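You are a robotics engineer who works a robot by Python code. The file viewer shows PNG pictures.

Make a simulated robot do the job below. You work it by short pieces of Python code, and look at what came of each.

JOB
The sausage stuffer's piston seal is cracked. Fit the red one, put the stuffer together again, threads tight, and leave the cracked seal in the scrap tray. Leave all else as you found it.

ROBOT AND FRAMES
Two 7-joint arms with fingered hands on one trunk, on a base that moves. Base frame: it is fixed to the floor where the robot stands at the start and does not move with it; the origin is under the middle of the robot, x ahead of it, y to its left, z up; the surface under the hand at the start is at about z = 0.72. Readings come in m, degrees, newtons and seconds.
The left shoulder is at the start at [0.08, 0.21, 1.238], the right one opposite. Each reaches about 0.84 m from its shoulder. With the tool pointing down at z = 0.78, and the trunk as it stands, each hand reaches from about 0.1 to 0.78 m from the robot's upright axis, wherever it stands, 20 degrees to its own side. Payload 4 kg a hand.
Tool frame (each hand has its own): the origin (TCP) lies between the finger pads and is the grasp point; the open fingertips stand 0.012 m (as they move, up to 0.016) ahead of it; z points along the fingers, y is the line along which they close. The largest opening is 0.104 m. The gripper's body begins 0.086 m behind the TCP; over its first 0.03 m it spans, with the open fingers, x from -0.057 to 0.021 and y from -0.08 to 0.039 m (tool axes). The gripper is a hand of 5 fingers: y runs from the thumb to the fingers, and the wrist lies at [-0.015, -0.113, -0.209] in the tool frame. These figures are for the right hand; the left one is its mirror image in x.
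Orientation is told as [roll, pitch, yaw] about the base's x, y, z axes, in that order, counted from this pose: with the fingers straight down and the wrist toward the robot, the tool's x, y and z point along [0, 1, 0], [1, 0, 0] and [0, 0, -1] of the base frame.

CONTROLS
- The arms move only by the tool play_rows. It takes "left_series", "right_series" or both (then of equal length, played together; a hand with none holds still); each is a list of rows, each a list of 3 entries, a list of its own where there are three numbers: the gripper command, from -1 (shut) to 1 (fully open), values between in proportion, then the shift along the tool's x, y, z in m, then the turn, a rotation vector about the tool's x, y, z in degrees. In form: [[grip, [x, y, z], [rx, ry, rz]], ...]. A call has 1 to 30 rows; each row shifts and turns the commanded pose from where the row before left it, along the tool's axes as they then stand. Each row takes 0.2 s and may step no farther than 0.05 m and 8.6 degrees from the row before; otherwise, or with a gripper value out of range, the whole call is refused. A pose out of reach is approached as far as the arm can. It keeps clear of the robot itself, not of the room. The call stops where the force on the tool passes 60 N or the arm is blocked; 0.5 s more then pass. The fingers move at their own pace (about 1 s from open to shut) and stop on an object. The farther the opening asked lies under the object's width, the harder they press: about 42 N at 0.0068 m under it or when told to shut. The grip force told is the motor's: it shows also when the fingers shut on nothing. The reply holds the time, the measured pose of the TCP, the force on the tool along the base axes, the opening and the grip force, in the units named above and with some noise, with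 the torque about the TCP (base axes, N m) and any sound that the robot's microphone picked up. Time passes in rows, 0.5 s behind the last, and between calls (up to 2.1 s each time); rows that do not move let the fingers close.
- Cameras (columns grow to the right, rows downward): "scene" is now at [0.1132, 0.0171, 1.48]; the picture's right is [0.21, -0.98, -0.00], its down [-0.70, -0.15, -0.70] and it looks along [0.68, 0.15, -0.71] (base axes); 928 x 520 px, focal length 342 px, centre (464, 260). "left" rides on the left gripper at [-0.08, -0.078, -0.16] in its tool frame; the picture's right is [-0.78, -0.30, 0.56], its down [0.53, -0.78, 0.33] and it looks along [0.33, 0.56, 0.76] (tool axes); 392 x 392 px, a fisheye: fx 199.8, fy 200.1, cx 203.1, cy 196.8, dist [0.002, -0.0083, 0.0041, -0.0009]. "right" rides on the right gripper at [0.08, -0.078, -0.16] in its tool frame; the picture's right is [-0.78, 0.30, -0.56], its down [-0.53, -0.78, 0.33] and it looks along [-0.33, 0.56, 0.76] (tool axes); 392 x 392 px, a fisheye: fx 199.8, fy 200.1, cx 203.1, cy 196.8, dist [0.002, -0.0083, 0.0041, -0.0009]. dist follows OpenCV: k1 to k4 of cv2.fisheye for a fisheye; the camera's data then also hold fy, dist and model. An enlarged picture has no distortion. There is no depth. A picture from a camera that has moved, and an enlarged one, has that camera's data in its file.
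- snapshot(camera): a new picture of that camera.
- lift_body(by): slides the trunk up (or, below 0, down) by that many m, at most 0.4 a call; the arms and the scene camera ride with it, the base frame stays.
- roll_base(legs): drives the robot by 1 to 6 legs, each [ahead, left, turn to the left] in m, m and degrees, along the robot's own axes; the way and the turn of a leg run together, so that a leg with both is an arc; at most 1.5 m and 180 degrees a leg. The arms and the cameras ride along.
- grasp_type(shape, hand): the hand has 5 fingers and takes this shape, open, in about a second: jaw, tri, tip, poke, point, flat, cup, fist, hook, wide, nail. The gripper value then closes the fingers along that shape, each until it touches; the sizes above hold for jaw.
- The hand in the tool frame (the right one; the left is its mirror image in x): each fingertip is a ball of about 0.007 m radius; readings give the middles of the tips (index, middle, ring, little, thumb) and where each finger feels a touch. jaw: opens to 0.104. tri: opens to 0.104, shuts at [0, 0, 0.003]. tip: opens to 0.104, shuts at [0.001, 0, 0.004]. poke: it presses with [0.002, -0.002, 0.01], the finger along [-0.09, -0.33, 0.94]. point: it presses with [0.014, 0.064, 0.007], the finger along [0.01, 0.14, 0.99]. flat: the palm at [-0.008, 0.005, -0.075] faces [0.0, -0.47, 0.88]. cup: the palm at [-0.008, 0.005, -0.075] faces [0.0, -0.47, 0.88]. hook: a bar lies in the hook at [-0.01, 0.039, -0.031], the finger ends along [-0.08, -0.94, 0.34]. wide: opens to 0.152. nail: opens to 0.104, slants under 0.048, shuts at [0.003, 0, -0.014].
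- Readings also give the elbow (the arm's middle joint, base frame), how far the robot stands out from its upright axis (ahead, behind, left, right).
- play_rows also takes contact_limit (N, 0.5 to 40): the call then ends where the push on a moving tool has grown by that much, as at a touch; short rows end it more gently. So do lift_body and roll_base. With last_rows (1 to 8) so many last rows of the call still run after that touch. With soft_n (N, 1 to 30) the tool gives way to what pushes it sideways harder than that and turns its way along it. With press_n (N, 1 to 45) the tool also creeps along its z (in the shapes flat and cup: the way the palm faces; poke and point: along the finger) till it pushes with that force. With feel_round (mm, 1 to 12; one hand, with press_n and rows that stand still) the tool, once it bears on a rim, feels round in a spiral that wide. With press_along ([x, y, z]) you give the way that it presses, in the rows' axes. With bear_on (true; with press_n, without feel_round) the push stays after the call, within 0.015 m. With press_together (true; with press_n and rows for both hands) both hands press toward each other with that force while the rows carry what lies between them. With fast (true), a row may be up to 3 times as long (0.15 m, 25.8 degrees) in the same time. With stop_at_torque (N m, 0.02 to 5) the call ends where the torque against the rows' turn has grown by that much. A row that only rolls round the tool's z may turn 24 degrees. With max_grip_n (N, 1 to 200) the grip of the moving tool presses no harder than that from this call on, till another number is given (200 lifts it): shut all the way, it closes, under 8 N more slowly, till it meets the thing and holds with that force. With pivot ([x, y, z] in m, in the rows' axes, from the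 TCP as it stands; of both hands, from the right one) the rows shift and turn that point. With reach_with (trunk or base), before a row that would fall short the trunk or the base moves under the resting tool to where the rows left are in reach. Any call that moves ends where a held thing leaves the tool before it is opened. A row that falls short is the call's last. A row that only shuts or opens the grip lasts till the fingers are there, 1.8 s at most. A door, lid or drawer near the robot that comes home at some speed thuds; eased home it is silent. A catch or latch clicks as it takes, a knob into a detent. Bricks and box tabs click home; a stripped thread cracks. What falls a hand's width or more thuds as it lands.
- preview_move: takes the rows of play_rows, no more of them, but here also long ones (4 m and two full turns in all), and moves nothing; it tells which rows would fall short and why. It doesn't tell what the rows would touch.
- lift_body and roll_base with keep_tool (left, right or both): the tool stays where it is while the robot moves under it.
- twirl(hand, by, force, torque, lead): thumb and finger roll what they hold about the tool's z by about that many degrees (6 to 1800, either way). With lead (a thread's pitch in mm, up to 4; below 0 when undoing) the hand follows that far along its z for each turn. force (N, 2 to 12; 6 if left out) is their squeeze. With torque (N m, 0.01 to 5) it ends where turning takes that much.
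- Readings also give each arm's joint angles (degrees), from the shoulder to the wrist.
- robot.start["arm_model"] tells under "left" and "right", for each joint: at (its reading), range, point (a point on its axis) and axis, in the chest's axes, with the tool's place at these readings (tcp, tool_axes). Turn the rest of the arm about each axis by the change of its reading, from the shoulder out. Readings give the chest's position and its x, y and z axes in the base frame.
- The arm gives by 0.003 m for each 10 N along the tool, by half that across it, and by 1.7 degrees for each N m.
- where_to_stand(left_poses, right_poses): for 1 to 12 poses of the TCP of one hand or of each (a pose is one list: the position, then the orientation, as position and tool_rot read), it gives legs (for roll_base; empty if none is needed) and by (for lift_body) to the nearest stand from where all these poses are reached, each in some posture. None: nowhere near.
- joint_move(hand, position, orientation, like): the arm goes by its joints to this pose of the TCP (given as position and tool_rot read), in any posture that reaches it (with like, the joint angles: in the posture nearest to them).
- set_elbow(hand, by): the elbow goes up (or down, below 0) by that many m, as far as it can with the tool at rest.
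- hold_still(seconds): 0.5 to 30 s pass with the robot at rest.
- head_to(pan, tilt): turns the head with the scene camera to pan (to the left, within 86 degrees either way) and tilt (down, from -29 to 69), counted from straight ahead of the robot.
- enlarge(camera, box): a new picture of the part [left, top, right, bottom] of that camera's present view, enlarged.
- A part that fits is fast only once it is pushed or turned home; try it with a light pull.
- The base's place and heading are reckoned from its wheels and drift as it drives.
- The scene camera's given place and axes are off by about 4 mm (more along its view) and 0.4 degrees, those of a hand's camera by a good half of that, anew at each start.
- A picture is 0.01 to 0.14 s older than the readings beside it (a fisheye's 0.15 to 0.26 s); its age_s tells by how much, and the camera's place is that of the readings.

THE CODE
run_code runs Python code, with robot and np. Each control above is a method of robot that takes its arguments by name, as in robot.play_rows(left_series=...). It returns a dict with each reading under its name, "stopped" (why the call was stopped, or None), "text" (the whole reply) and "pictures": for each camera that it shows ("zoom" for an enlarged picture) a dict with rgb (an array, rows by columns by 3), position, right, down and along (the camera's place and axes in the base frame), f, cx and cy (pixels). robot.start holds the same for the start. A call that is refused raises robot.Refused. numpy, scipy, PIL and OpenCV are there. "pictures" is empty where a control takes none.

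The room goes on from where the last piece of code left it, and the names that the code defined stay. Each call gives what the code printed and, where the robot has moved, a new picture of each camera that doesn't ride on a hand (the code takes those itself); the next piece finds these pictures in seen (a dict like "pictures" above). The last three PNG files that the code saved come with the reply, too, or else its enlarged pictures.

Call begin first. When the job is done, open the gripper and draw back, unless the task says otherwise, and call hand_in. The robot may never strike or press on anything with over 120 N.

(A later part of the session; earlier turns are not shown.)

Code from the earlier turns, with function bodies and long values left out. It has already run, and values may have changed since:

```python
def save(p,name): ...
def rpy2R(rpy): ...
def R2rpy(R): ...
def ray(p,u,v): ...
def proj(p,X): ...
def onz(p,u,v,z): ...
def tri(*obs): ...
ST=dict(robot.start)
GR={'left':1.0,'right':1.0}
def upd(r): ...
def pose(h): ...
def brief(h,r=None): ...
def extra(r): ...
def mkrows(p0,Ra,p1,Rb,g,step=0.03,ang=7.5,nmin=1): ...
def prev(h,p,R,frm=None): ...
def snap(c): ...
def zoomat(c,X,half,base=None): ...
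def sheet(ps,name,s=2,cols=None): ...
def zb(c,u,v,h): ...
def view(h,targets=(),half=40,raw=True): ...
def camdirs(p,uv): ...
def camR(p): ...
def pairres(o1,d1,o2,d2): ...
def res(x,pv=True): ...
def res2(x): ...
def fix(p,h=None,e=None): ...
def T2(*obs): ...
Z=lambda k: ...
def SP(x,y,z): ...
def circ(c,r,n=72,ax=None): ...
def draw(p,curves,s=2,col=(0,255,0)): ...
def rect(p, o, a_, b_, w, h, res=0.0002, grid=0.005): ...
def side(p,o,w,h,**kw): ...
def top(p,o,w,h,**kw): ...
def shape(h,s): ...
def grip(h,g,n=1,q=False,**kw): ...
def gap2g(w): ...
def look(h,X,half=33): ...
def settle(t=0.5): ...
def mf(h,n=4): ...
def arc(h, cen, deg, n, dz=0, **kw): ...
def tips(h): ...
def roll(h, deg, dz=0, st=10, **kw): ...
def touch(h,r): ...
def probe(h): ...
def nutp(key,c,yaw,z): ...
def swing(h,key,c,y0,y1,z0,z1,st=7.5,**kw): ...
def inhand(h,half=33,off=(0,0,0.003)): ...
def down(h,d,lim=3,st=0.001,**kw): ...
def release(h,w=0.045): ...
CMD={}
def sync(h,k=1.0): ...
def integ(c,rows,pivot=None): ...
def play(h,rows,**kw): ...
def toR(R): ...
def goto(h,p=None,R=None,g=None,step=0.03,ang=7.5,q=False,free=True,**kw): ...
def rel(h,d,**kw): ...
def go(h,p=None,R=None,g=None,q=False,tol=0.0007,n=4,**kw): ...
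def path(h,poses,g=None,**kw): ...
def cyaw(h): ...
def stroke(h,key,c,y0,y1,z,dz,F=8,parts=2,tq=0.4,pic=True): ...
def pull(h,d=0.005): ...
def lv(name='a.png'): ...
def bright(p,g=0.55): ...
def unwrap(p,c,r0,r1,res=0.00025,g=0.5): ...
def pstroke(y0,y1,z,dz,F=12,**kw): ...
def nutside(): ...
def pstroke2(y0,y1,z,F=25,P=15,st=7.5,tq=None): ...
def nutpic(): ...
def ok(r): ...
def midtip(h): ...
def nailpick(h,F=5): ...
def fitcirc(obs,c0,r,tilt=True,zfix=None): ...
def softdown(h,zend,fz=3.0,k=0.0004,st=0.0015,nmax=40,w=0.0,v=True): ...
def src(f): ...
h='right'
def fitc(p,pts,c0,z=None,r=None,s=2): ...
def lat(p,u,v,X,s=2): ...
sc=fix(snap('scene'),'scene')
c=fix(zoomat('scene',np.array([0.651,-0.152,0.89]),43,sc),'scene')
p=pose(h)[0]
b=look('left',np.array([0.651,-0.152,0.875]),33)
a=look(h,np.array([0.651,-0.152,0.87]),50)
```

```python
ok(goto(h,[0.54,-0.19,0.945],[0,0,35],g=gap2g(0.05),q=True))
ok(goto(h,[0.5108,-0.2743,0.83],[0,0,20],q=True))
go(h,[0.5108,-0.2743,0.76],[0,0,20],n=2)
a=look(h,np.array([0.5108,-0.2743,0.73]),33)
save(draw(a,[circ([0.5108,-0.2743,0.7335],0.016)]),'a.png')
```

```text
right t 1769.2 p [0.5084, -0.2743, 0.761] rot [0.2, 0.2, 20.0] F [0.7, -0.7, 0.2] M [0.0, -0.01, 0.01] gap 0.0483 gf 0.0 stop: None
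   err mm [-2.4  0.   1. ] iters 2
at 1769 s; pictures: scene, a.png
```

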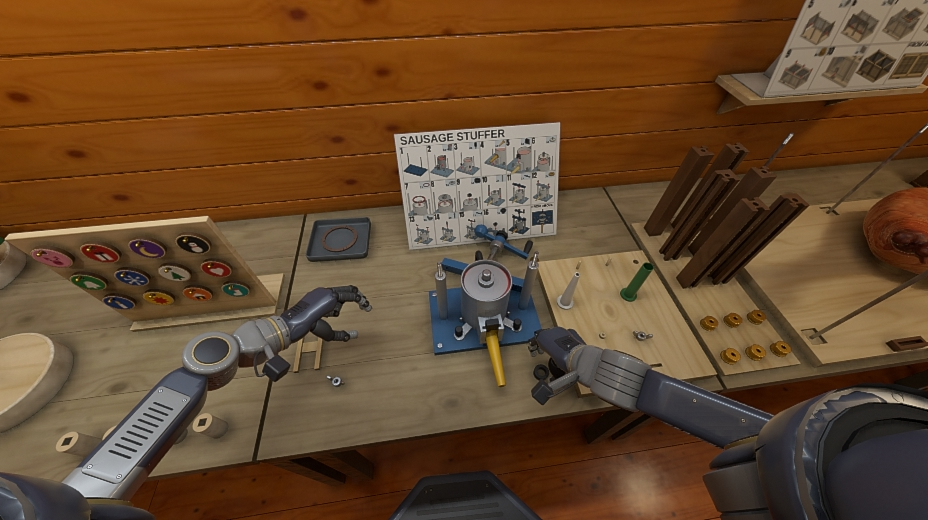

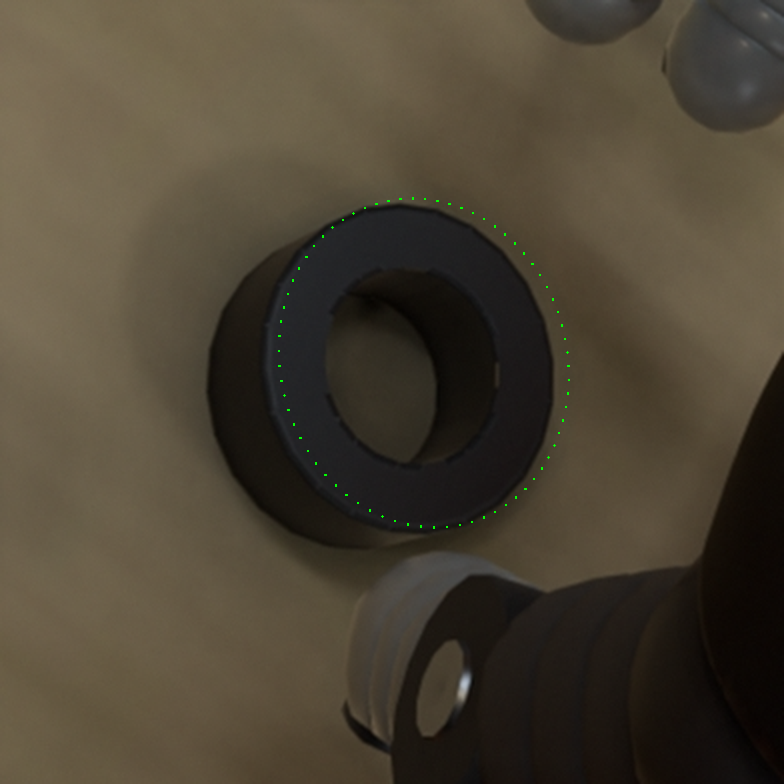

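```python
pts=[(402,205),(553,375),(420,533),(267,365),(310,243),(500,248),(515,490),(315,487)]
x,e=fitc(a,pts,[0.51,-0.274,0.733],r=0.016); print(x,e)
x,e=fitc(a,pts,[0.51,-0.274,0.733],z=0.7335); print(x,e)
R=toR([0,0,20])
tgt=np.array([x[0],x[1],0.7325])-R[:,0]*0.001+R[:,1]*0.001
go(h,tgt+[0,0,0.012],[0,0,20],n=2,step=0.004)
sync(h,0.5)
r=goto(h,tgt,step=0.002,contact_limit=3); settle(); brief(h); print(tgt)
a=inhand(h,33); save(draw(a,[pose(h)[0],circ(pose(h)[0],0.016)]),'a.png')
```

```text
[ 0.5103 -0.2742  0.7314  0.016 ] 0.1
[ 0.5092 -0.2737  0.7335  0.0158] 0.1
right t 1772.6 p [0.5109, -0.2741, 0.7435] rot [0.1, -0.3, 20.1] F [0.1, -0.2, 0.6] M [0.0, 0.02, 0.0] gap 0.0483 gf 0.1 stop: None
   err mm [ 0.4  0.2 -1. ] iters 2
right t 1774.3 p [0.5117, -0.2735, 0.7313] rot [0.0, -0.3, 20.1] F [-1.0, 0.5, -0.1] M [0.01, 0.02, 0.02] gap 0.0483 gf 0.0 stop: None
right t 1774.8 p [0.5116, -0.2735, 0.7312] rot [0.1, -0.3, 19.8] F [-0.2, 0.8, 0.8] M [0.01, 0.01, 0.0] gap 0.0483 gf 0.0 stop: None
[ 0.5105 -0.2743  0.7325]
at 1775 s; pictures: scene, a.png
```

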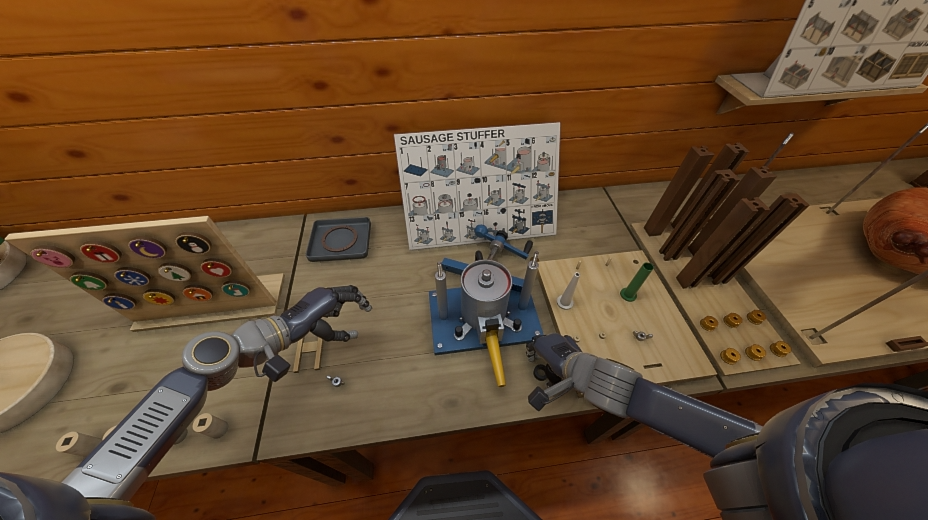

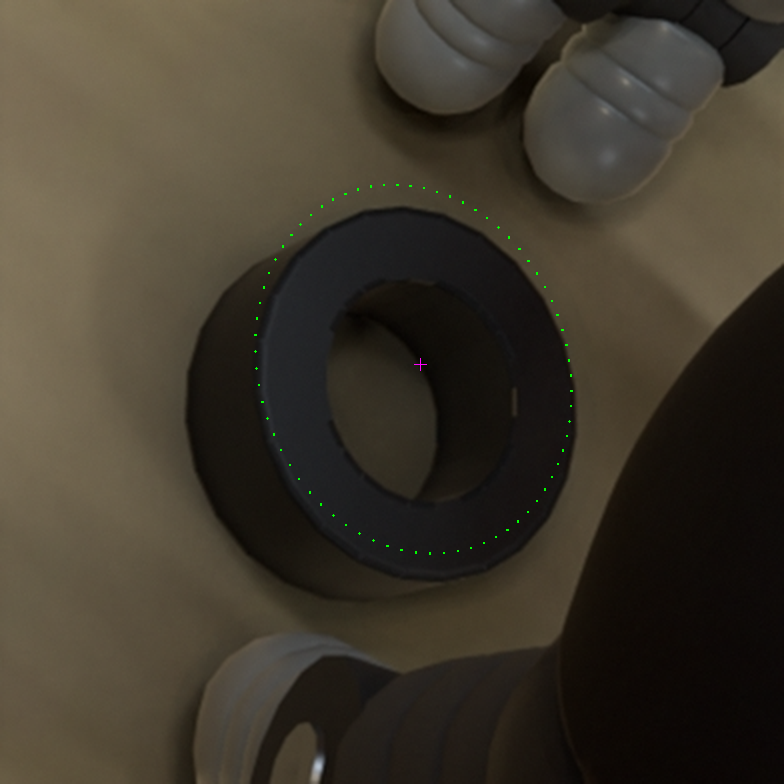

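```python
sync(h)
grip(h,-1,n=4,max_grip_n=10)
sync(h); p=pose(h)[0]
ok(goto(h,p+[0,0,0.02],step=0.004))
settle(2); print(ST['right_finger_gap'],ST['right_touch'])
a=inhand(h,33); save(draw(a,[pose(h)[0],circ(pose(h)[0],0.016)]),'a.png')
```

```text
right t 1776.9 p [0.5115, -0.2735, 0.7311] rot [0.1, -0.3, 19.8] F [-0.4, -0.3, 0.9] M [0.02, -0.02, 0.0] gap 0.0229 gf 8.5 stop: None
   > left_mean force: [0.03, 0.01, -0.04]
   > right_mean force: [-0.24, 0.2, 0.41]
   > right_touch: [[0.0086, 0.0128, 0.0042], [-0.0055, 0.012, 0.0039], -, -, [0.0004, -0.0163, 0.0028]]
   > right joints allow a turn about the tool's z of: [130.0, -40.0]
right t 1778.5 p [0.5126, -0.274, 0.754] rot [0.0, -0.3, 20.0] F [-1.2, -0.2, -0.7] M [0.01, -0.01, 0.01] gap 0.0222 gf 10.0 stop: None
0.0222 [[0.0084, 0.0122, 0.0039], [-0.0059, 0.0124, 0.005], None, None, [0.0001, -0.0149, 0.0019]]
at 1781 s; pictures: scene, a.png
```

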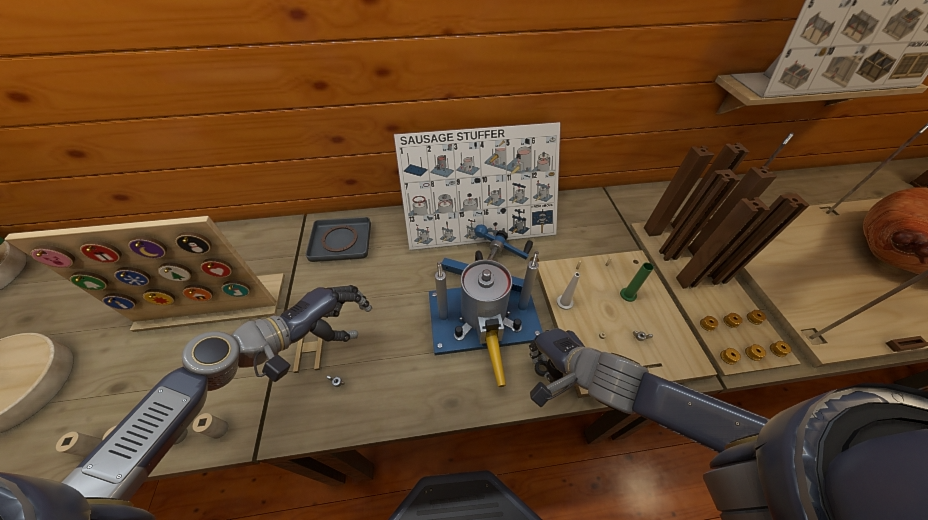

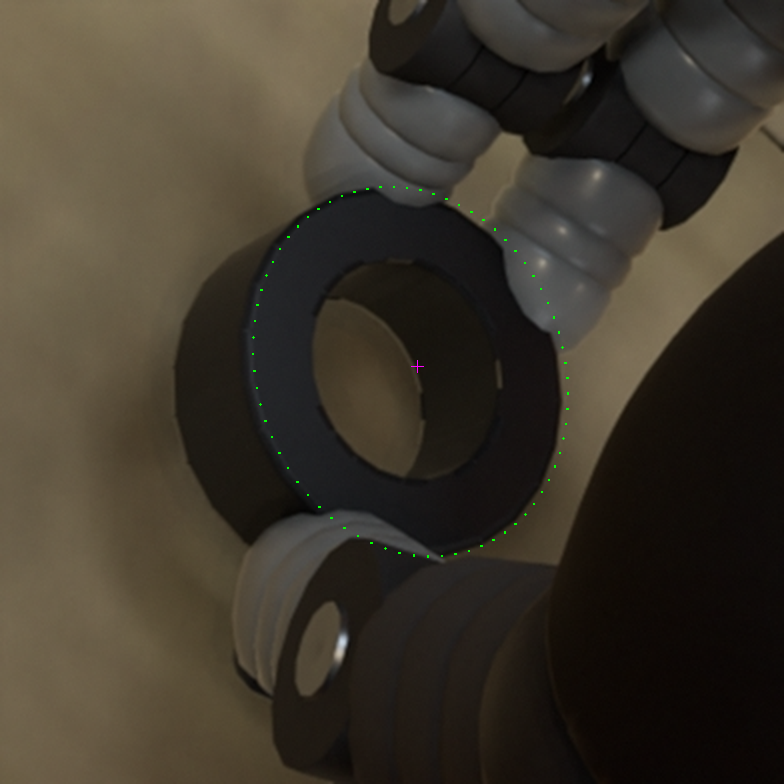

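```python
ok(goto(h,[0.515,-0.27,0.85],[0,0,30],step=0.015,q=True))
ok(goto(h,[0.55,-0.19,0.93],[0,0,40],step=0.015,q=True))
ok(goto(h,[0.652,-0.152,0.93],[0,0,40],step=0.012,q=True))
ok(goto(h,[0.652,-0.152,0.915],[0,0,40],step=0.003,q=True))
settle(); brief(h)
a=inhand(h,33,off=(0,0,0.015))
b=look('left',np.array([0.651,-0.152,0.895]),33)
sc=fix(snap('scene'),'scene'); c=fix(zoomat('scene',np.array([0.651,-0.152,0.895]),43,sc),'scene')
sheet([a,b],'a.png'); save(c,'b.png')
```

```text
right t 1789.0 p [0.6504, -0.1528, 0.9126] rot [0.0, 0.1, 40.1] F [-0.2, 1.0, -0.3] M [0.01, 0.02, -0.01] gap 0.0201 gf 10.1 stop: None
at 1789 s; pictures: scene, a.png, b.png
```

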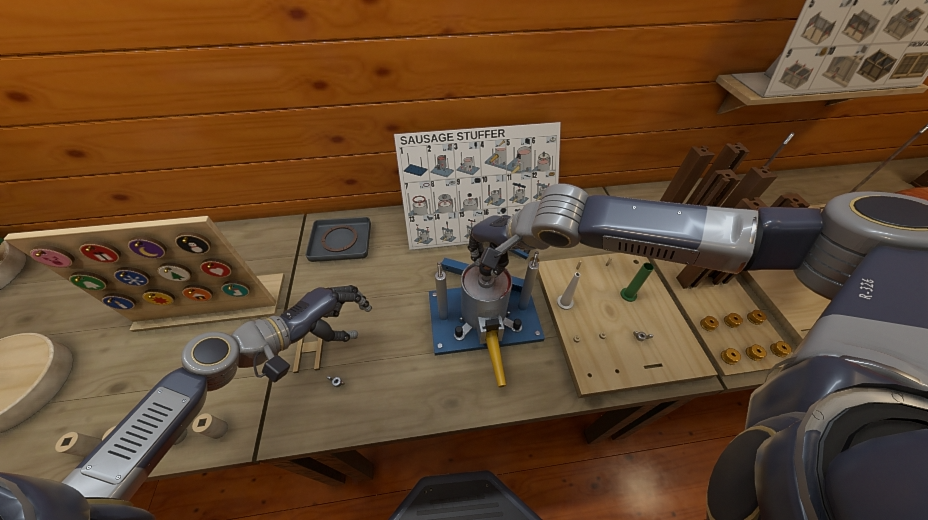

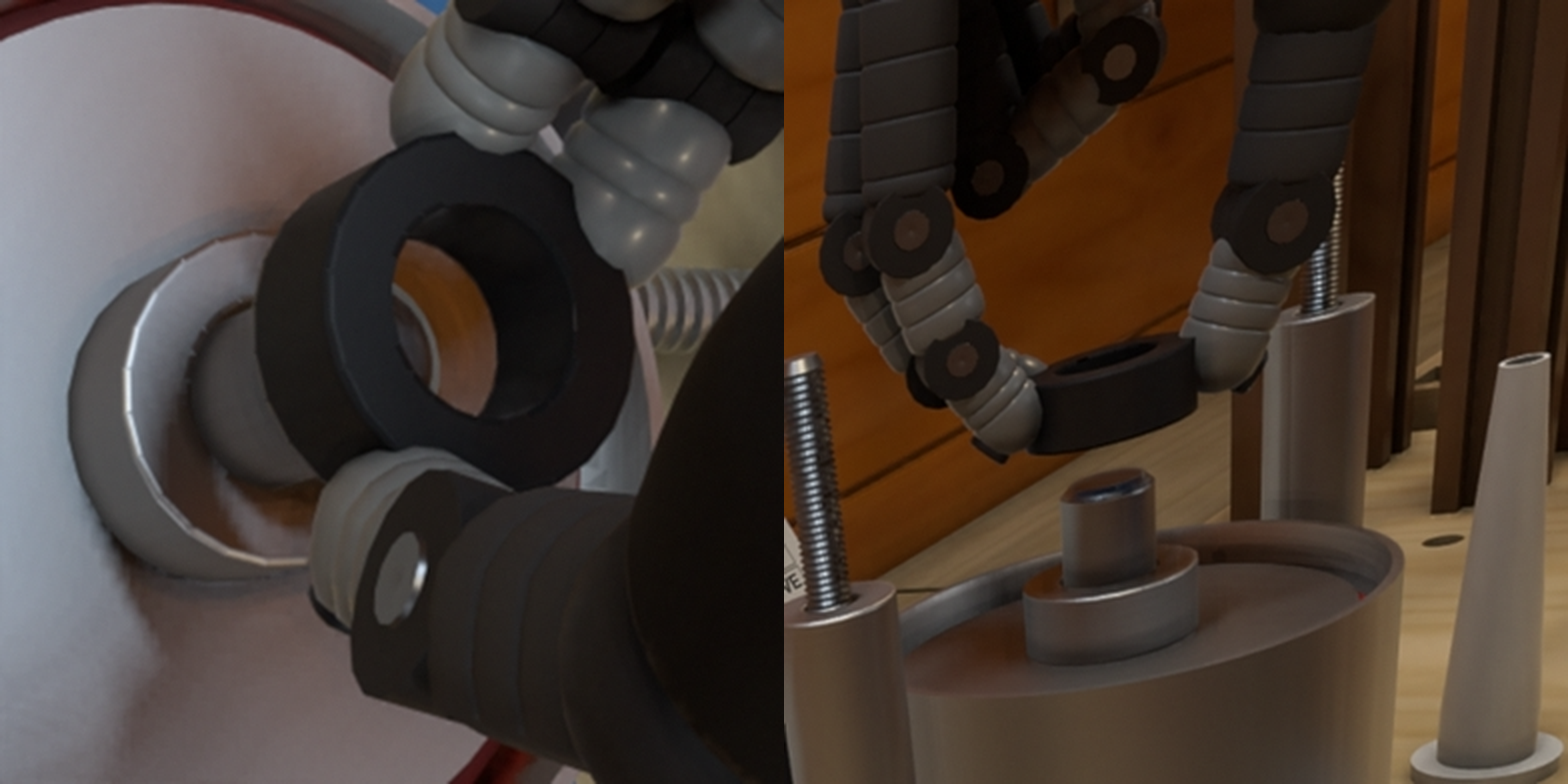

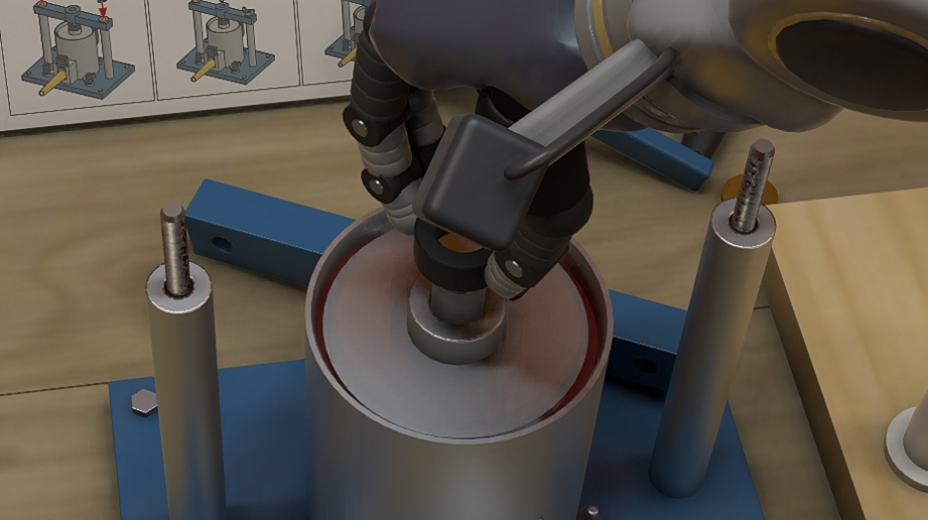

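```python
X0=[0.6513,-0.1519,0.9]
print('stem',lat(b,278,540,X0),lat(b,372,530,X0))
print('collar',lat(b,251,410,X0),lat(b,412,375,X0))
print('hub',lat(b,241,620,X0),lat(b,414,590,X0))
p,R=pose(h)
print('collar',fitc(a,[(440,134),(632,310),(530,488),(330,300),(360,182),(600,445),(372,420),(555,170)],p,r=0.016))
print(fitcirc([(a,[(440,134),(632,310),(530,488),(330,300),(360,182),(600,445),(372,420),(555,170)],None,2)],p,0.016,tilt=True))
print('hub',fitc(a,[(128,390),(160,290),(230,233),(160,495),(240,558),(290,563),(140,330)],p-[0,0,0.04],r=0.017))
print('hub',fitc(a,[(128,390),(160,290),(230,233),(160,495),(240,558),(290,563),(140,330)],p-[0,0,0.04],z=0.872))
print('scene collar',lat(c,414,255,X0,1),'hub',lat(c,408,330,X0,1),lat(c,507,330,X0,1),'stem',lat(c,431,300,X0,1),lat(c,484,300,X0,1))
```

```text
stem (-9.2, array([-0.78, -0.63,  0.  ])) (8.9, array([-0.81, -0.59,  0.  ]))
collar (-13.1, array([-0.77, -0.63,  0.  ])) (16.3, array([-0.82, -0.57,  0.  ]))
hub (-17.4, array([-0.77, -0.64,  0.  ])) (16.6, array([-0.82, -0.57,  0.  ]))
collar (array([ 0.6533, -0.1507,  0.9111,  0.016 ]), 0.15)
(array([ 0.6522, -0.1506,  0.9127,  0.032 ,  0.0182]), np.float64(7.239510994596587e-05))
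hub (array([ 0.6525, -0.1512,  0.8729,  0.017 ]), 0.16)
hub (array([ 0.653 , -0.1513,  0.872 ,  0.0171]), 0.16)
scene collar (-16.6, array([-0.06, -1.  ,  0.  ])) hub (-17.0, array([-0.06, -1.  ,  0.  ])) (17.3, array([-0.14, -0.99,  0.  ])) stem (-9.8, array([-0.08, -1.  ,  0.  ])) (8.3, array([-0.12, -0.99,  0.  ]))
at 1789 s; pictures: none, as the robot has not moved
```

```python
sync(h)
print(softdown(h,0.882,fz=3.0,st=0.0015))
b=look('left',np.array([0.651,-0.152,0.88]),33); a=inhand(h,40)
sheet([a,b],'a.png')
```

```text
[ 0.6504 -0.1528  0.9127] [-0.   0.   0.2]
   [ 0.6508 -0.1504  0.9129] [ 0.2 -0.4 -0.1]
   [ 0.6506 -0.1508  0.9112] [-0.2 -0.6 -0.4]
   [ 0.651  -0.1523  0.91  ] [ 0.2  0.2 -0.1]
   [ 0.6528 -0.1516  0.9095] [-0.   0.1  0.2]
   [ 0.6526 -0.1519  0.9075] [-0.4 -0.   0.2]
   [ 0.6504 -0.152   0.9055] [ 0.2 -0.  -0.3]
   [ 0.6504 -0.1526  0.9047] [-0.   0.1  0.1]
   [ 0.651  -0.1517  0.9027] [0.4 0.5 0.4]
   [ 0.6511 -0.1514  0.9024] [0.3 0.4 0.8]
   [ 0.6512 -0.1511  0.8999] [ 0.6  0.4 -0.2]
   [ 0.6504 -0.1524  0.8974] [ 0.1 -0.1  0. ]
   [ 0.6512 -0.1515  0.8967] [ 0.4 -0.1 -0.1]
   [ 0.6515 -0.1504  0.8965] [ 0.2  0.6 -0.5]
   [ 0.6513 -0.1508  0.893 ] [ 0.2 -0.2 -0.4]
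   [ 0.6528 -0.1509  0.8927] [-0.1  0.  -0.3]
   [ 0.6511 -0.1511  0.8906] [ 1.  -0.7 -0.1]
   [ 0.6511 -0.151   0.8892] [ 0.4 -0.1 -0.2]
   [ 0.6527 -0.1523  0.8879] [-0.3  0.2 -0.2]
   [ 0.6527 -0.1523  0.8859] [-0.1  0.1  0.2]
   [ 0.6531 -0.1514  0.8848] [0.1 0.4 1.2]
   [ 0.6534 -0.1515  0.8846] [ 0.1 -1.1  3.9]
   [ 0.6534 -0.1516  0.8846] [-0.2  0.1  3.8]
('force', array([-0.22,  0.06,  3.83]))
at 1817 s; pictures: scene, a.png
```

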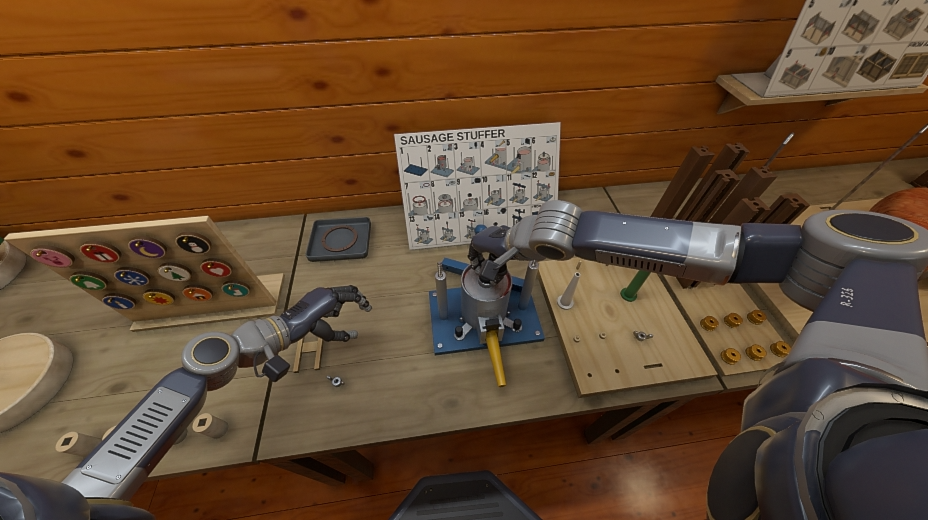

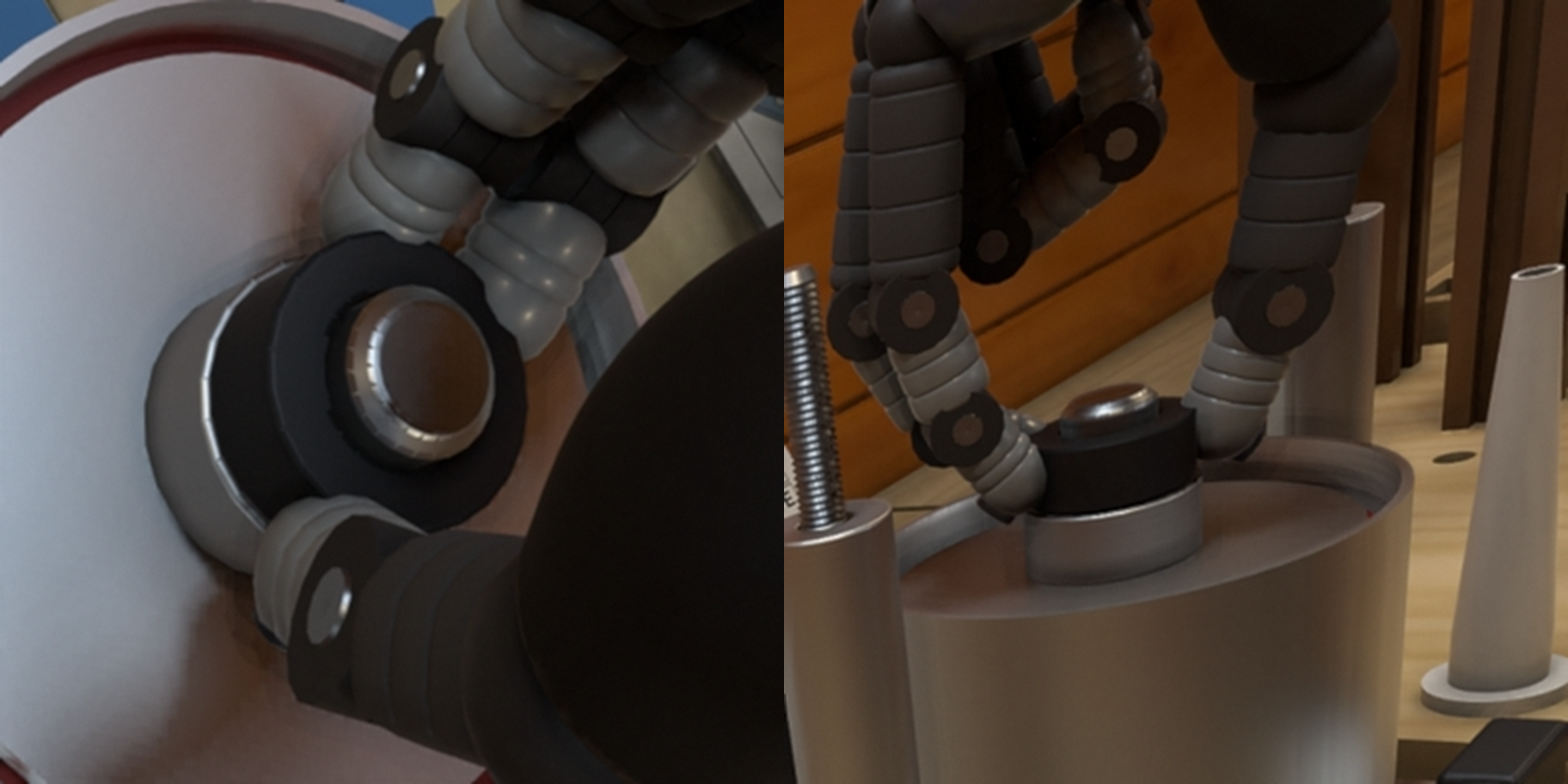

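```python
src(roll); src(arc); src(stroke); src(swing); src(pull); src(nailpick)
for i in range(4):
    r=play(h,[[GR[h],[0,0,0],[0,0,5]]]*3+[[GR[h],[0,0,0],[0,0,0]]]*2,stop_at_torque=0.15)
    brief(h,r)
    if r['stopped']: break
```

```text
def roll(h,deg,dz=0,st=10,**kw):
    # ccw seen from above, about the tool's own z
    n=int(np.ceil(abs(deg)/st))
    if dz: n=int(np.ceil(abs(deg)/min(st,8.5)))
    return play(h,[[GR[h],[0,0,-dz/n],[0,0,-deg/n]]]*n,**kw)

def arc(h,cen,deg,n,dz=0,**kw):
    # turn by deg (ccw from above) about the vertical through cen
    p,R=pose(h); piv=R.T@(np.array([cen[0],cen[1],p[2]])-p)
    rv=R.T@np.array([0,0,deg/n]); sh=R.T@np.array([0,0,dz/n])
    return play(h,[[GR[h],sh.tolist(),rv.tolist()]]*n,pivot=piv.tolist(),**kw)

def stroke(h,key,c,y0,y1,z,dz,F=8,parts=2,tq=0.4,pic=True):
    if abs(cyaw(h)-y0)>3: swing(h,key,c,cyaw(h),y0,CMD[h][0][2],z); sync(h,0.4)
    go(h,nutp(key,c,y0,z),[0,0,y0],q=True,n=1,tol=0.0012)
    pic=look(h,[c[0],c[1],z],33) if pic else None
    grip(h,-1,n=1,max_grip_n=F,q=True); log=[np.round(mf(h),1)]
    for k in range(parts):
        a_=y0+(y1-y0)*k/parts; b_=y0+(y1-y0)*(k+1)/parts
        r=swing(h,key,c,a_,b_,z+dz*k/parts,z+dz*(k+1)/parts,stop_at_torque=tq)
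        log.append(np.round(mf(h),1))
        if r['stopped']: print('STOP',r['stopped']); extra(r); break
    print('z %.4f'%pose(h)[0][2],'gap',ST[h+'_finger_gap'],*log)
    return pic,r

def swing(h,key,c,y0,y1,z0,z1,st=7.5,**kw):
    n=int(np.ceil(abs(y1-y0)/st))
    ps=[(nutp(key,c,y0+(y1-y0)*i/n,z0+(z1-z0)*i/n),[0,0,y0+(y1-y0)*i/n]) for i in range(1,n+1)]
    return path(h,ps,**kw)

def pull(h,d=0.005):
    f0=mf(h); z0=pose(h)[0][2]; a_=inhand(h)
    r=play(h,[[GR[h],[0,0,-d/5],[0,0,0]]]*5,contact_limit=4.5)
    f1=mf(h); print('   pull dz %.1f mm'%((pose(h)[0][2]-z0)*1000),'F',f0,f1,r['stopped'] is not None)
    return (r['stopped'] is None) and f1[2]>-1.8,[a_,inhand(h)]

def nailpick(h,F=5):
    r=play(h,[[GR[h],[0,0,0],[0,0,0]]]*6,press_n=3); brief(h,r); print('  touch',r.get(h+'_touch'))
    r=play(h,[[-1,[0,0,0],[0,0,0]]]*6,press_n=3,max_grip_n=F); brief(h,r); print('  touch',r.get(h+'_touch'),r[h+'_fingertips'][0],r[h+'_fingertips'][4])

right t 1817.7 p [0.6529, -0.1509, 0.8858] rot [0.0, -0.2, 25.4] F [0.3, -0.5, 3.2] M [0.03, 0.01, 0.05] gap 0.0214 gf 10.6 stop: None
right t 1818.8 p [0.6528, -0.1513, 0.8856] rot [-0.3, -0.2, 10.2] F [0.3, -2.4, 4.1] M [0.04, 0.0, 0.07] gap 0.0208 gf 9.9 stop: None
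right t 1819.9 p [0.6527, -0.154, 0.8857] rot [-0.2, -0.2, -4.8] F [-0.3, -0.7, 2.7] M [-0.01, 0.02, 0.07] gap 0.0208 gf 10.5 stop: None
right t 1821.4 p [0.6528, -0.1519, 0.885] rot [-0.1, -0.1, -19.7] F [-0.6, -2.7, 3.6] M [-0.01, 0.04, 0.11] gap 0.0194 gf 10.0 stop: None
at 1821 s; pictures: scene
```

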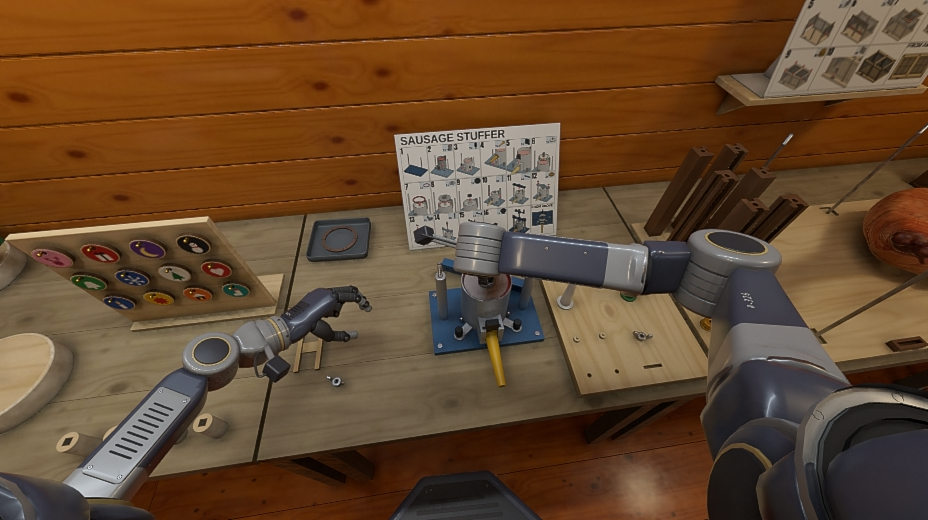

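```python
a=inhand(h,40); b=look('left',np.array([0.651,-0.152,0.88]),33)
def mfm(h,n=5):
    Ms=[];Fs=[]
    for i in range(n):
        r=play(h,[[GR[h],[0,0,0],[0,0,0]]]*1); Ms.append(r[h+'_torque']); Fs.append(r[h+'_force'])
    return np.round(np.mean(Fs,0),2),np.round(np.mean(Ms,0),3)
print([k for k in ST.keys() if k.startswith('right')])
sheet([a,b],'a.png')
```

```text
['right_position', 'right_tool_rot', 'right_wrist_force', 'right_moment', 'right_finger_gap', 'right_gripper_force', 'right_shape', 'right_fingertips', 'right_joint angles', 'right_elbow', "right joints allow a turn about the tool's z of", 'right_mean force', 'right hand out of reach, approached as far as the arm can', 'right_touch']
at 1821 s; pictures: a.png
```

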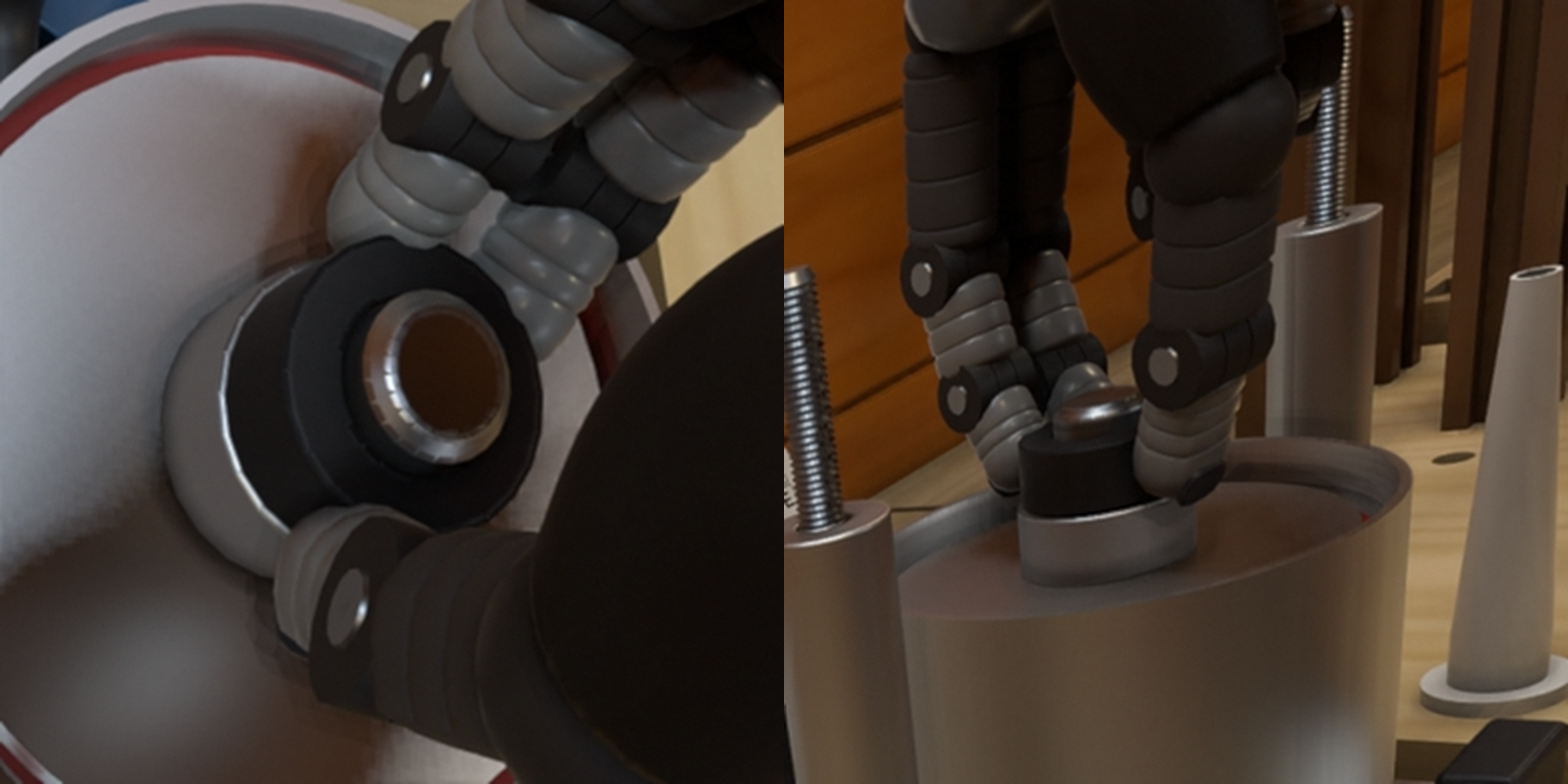

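```python
def mfm(h,n=5):
    Ms=[];Fs=[]
    for i in range(n):
        r=play(h,[[GR[h],[0,0,0],[0,0,0]]]*1); Ms.append(r[h+'_moment']); Fs.append(r[h+'_wrist_force'])
    return np.round(np.mean(Fs,0),2),np.round(np.mean(Ms,0),3)
print(mfm(h))
sync(h)
for i in range(4):
    r=play(h,[[GR[h],[0,0,-0.0012],[0,0,0]]]); print(np.round(pose(h)[0],4),mfm(h,3))
b2=look('left',np.array([0.651,-0.152,0.88]),33)
sheet([b,b2],'a.png')
```

```text
(array([-1.44, -2.7 ,  4.26]), array([0.014, 0.016, 0.072]))
[ 0.6527 -0.152   0.8852] (array([-0.83, -3.4 ,  2.  ]), array([0.02 , 0.003, 0.05 ]))
[ 0.6528 -0.152   0.8854] (array([-1.77, -3.57,  1.03]), array([-0.007,  0.007,  0.05 ]))
[ 0.6517 -0.1514  0.8867] (array([-2.07, -3.9 , -0.3 ]), array([0.007, 0.023, 0.057]))
[ 0.652  -0.1526  0.887 ] (array([-1.13, -1.57, -1.  ]), array([-0.017,  0.023,  0.027]))
at 1829 s; pictures: scene, a.png
```

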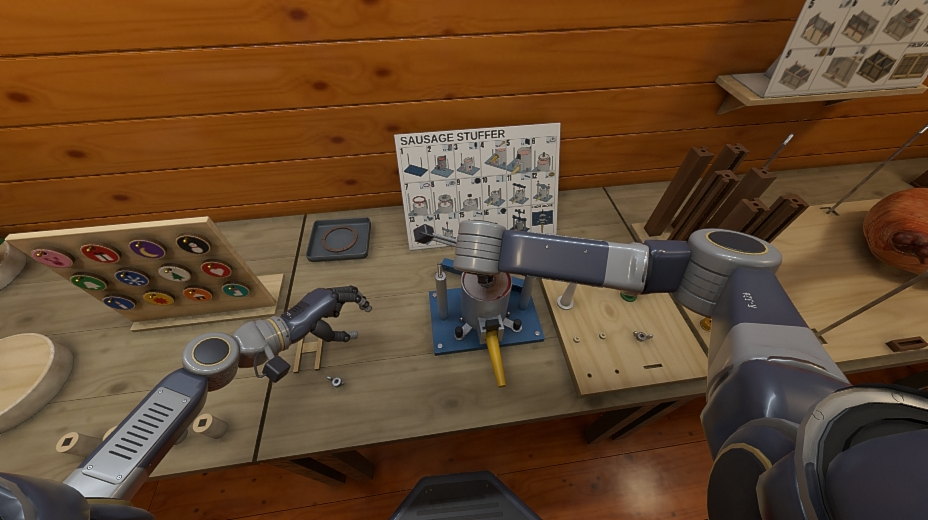

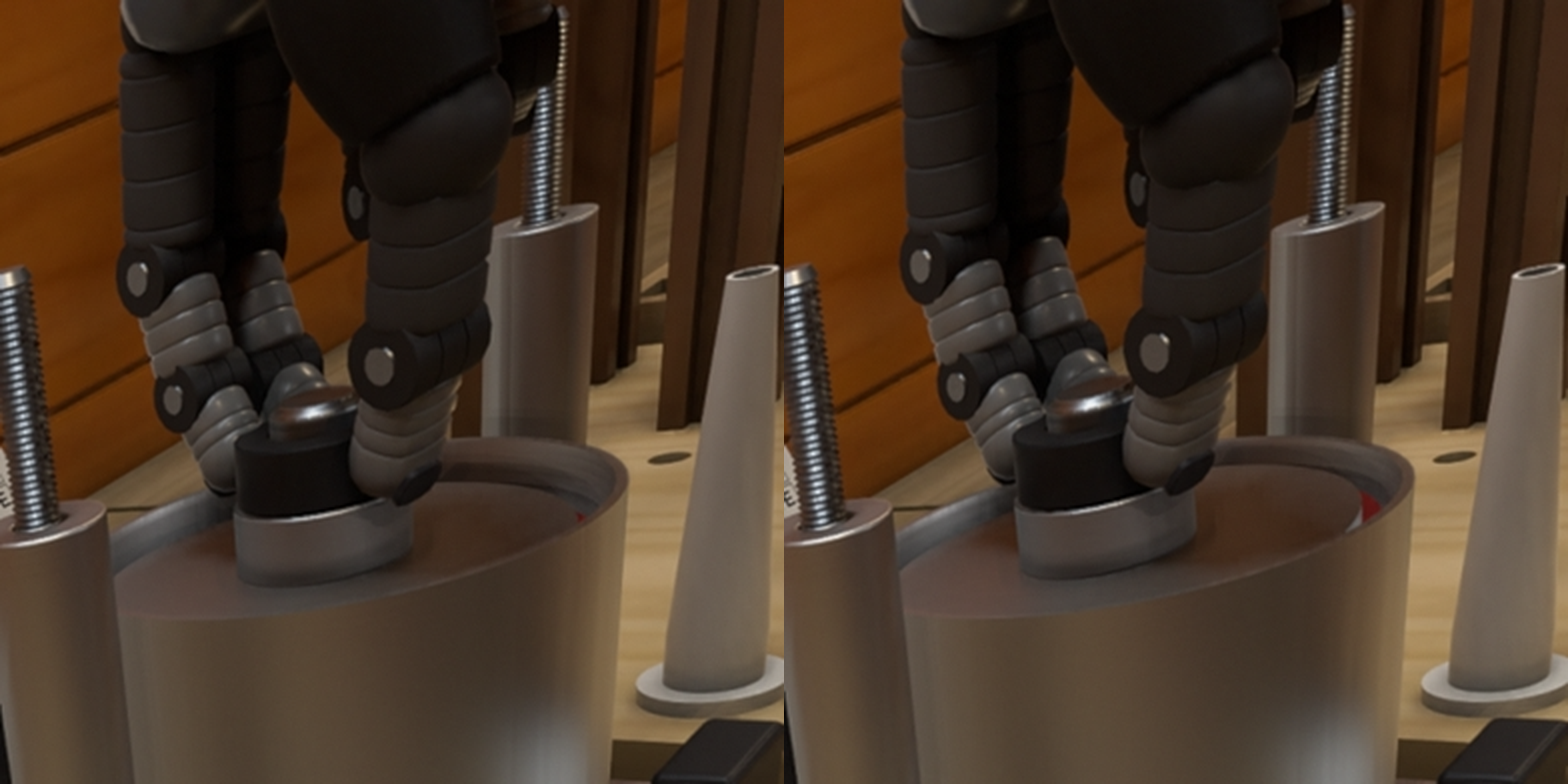

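```python
R=CMD[h][1]
play(h,[[GR[h],(R.T@np.array([-0.0007,-0.0008,-0.0005])).tolist(),[0,0,0]]]*2)
print(softdown(h,0.881,fz=4.0,st=0.001,k=0.0005,nmax=14))
b2=look('left',np.array([0.651,-0.152,0.88]),33)
sheet([b,b2],'a.png')
```

```text
[ 0.6515 -0.1526  0.8863] [ 0.2 -0.1 -2.4]
   [ 0.652  -0.1529  0.8859] [ 0.1  0.3 -2. ]
   [ 0.652  -0.1531  0.8855] [ 0.2  0.7 -0.1]
   [ 0.6517 -0.1529  0.8845] [ 0.1 -1.   1.6]
   [ 0.6518 -0.153   0.8843] [ 0.4 -0.3  3.6]
   [ 0.6516 -0.153   0.8841] [1.4 0.4 4.8]
   [ 0.6518 -0.153   0.884 ] [ 0.5 -0.2  5.5]
('force', array([ 0.48, -0.15,  5.5 ]))
at 1837 s; pictures: scene, a.png
```

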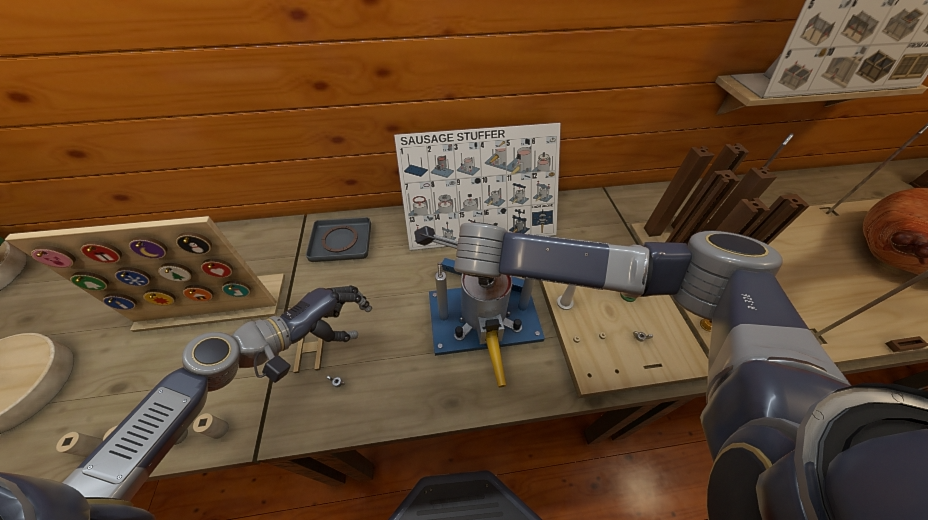

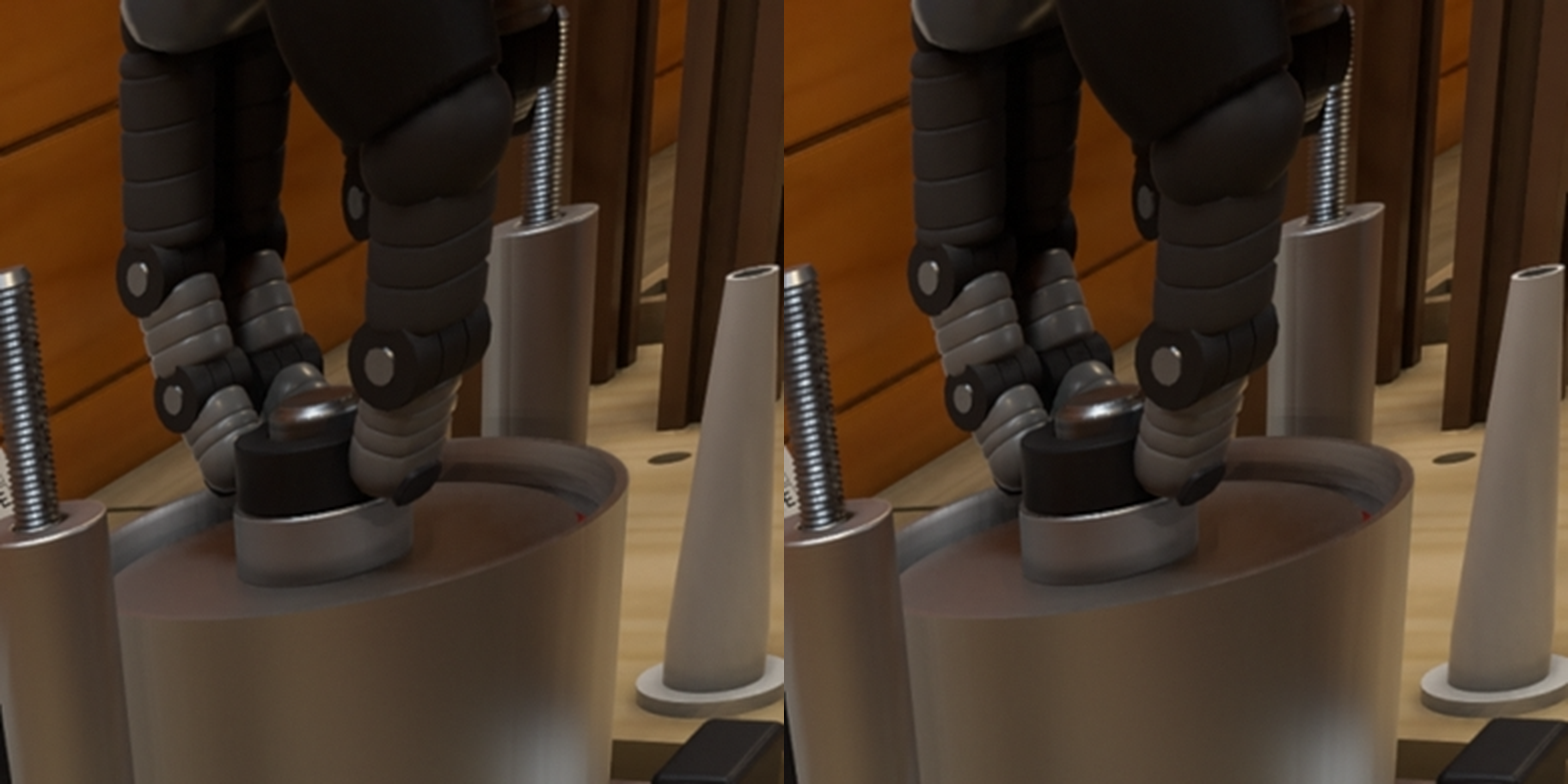

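```python
release(h,0.046); sync(h)
ok(goto(h,[0.652,-0.152,0.8855],[0,0,40],q=True))
settle(); brief(h)
a=inhand(h,33); b=look('left',np.array([0.651,-0.152,0.88]),33)
sheet([draw(a,[circ(pose(h)[0],0.016)],s=1),b],'a.png')
```

```text
right t 1843.5 p [0.6521, -0.1531, 0.8855] rot [0.1, 0.1, 39.9] F [0.0, 0.0, -0.3] M [-0.01, 0.0, -0.02] gap 0.0461 gf 0.1 stop: None
at 1843 s; pictures: scene, a.png
```

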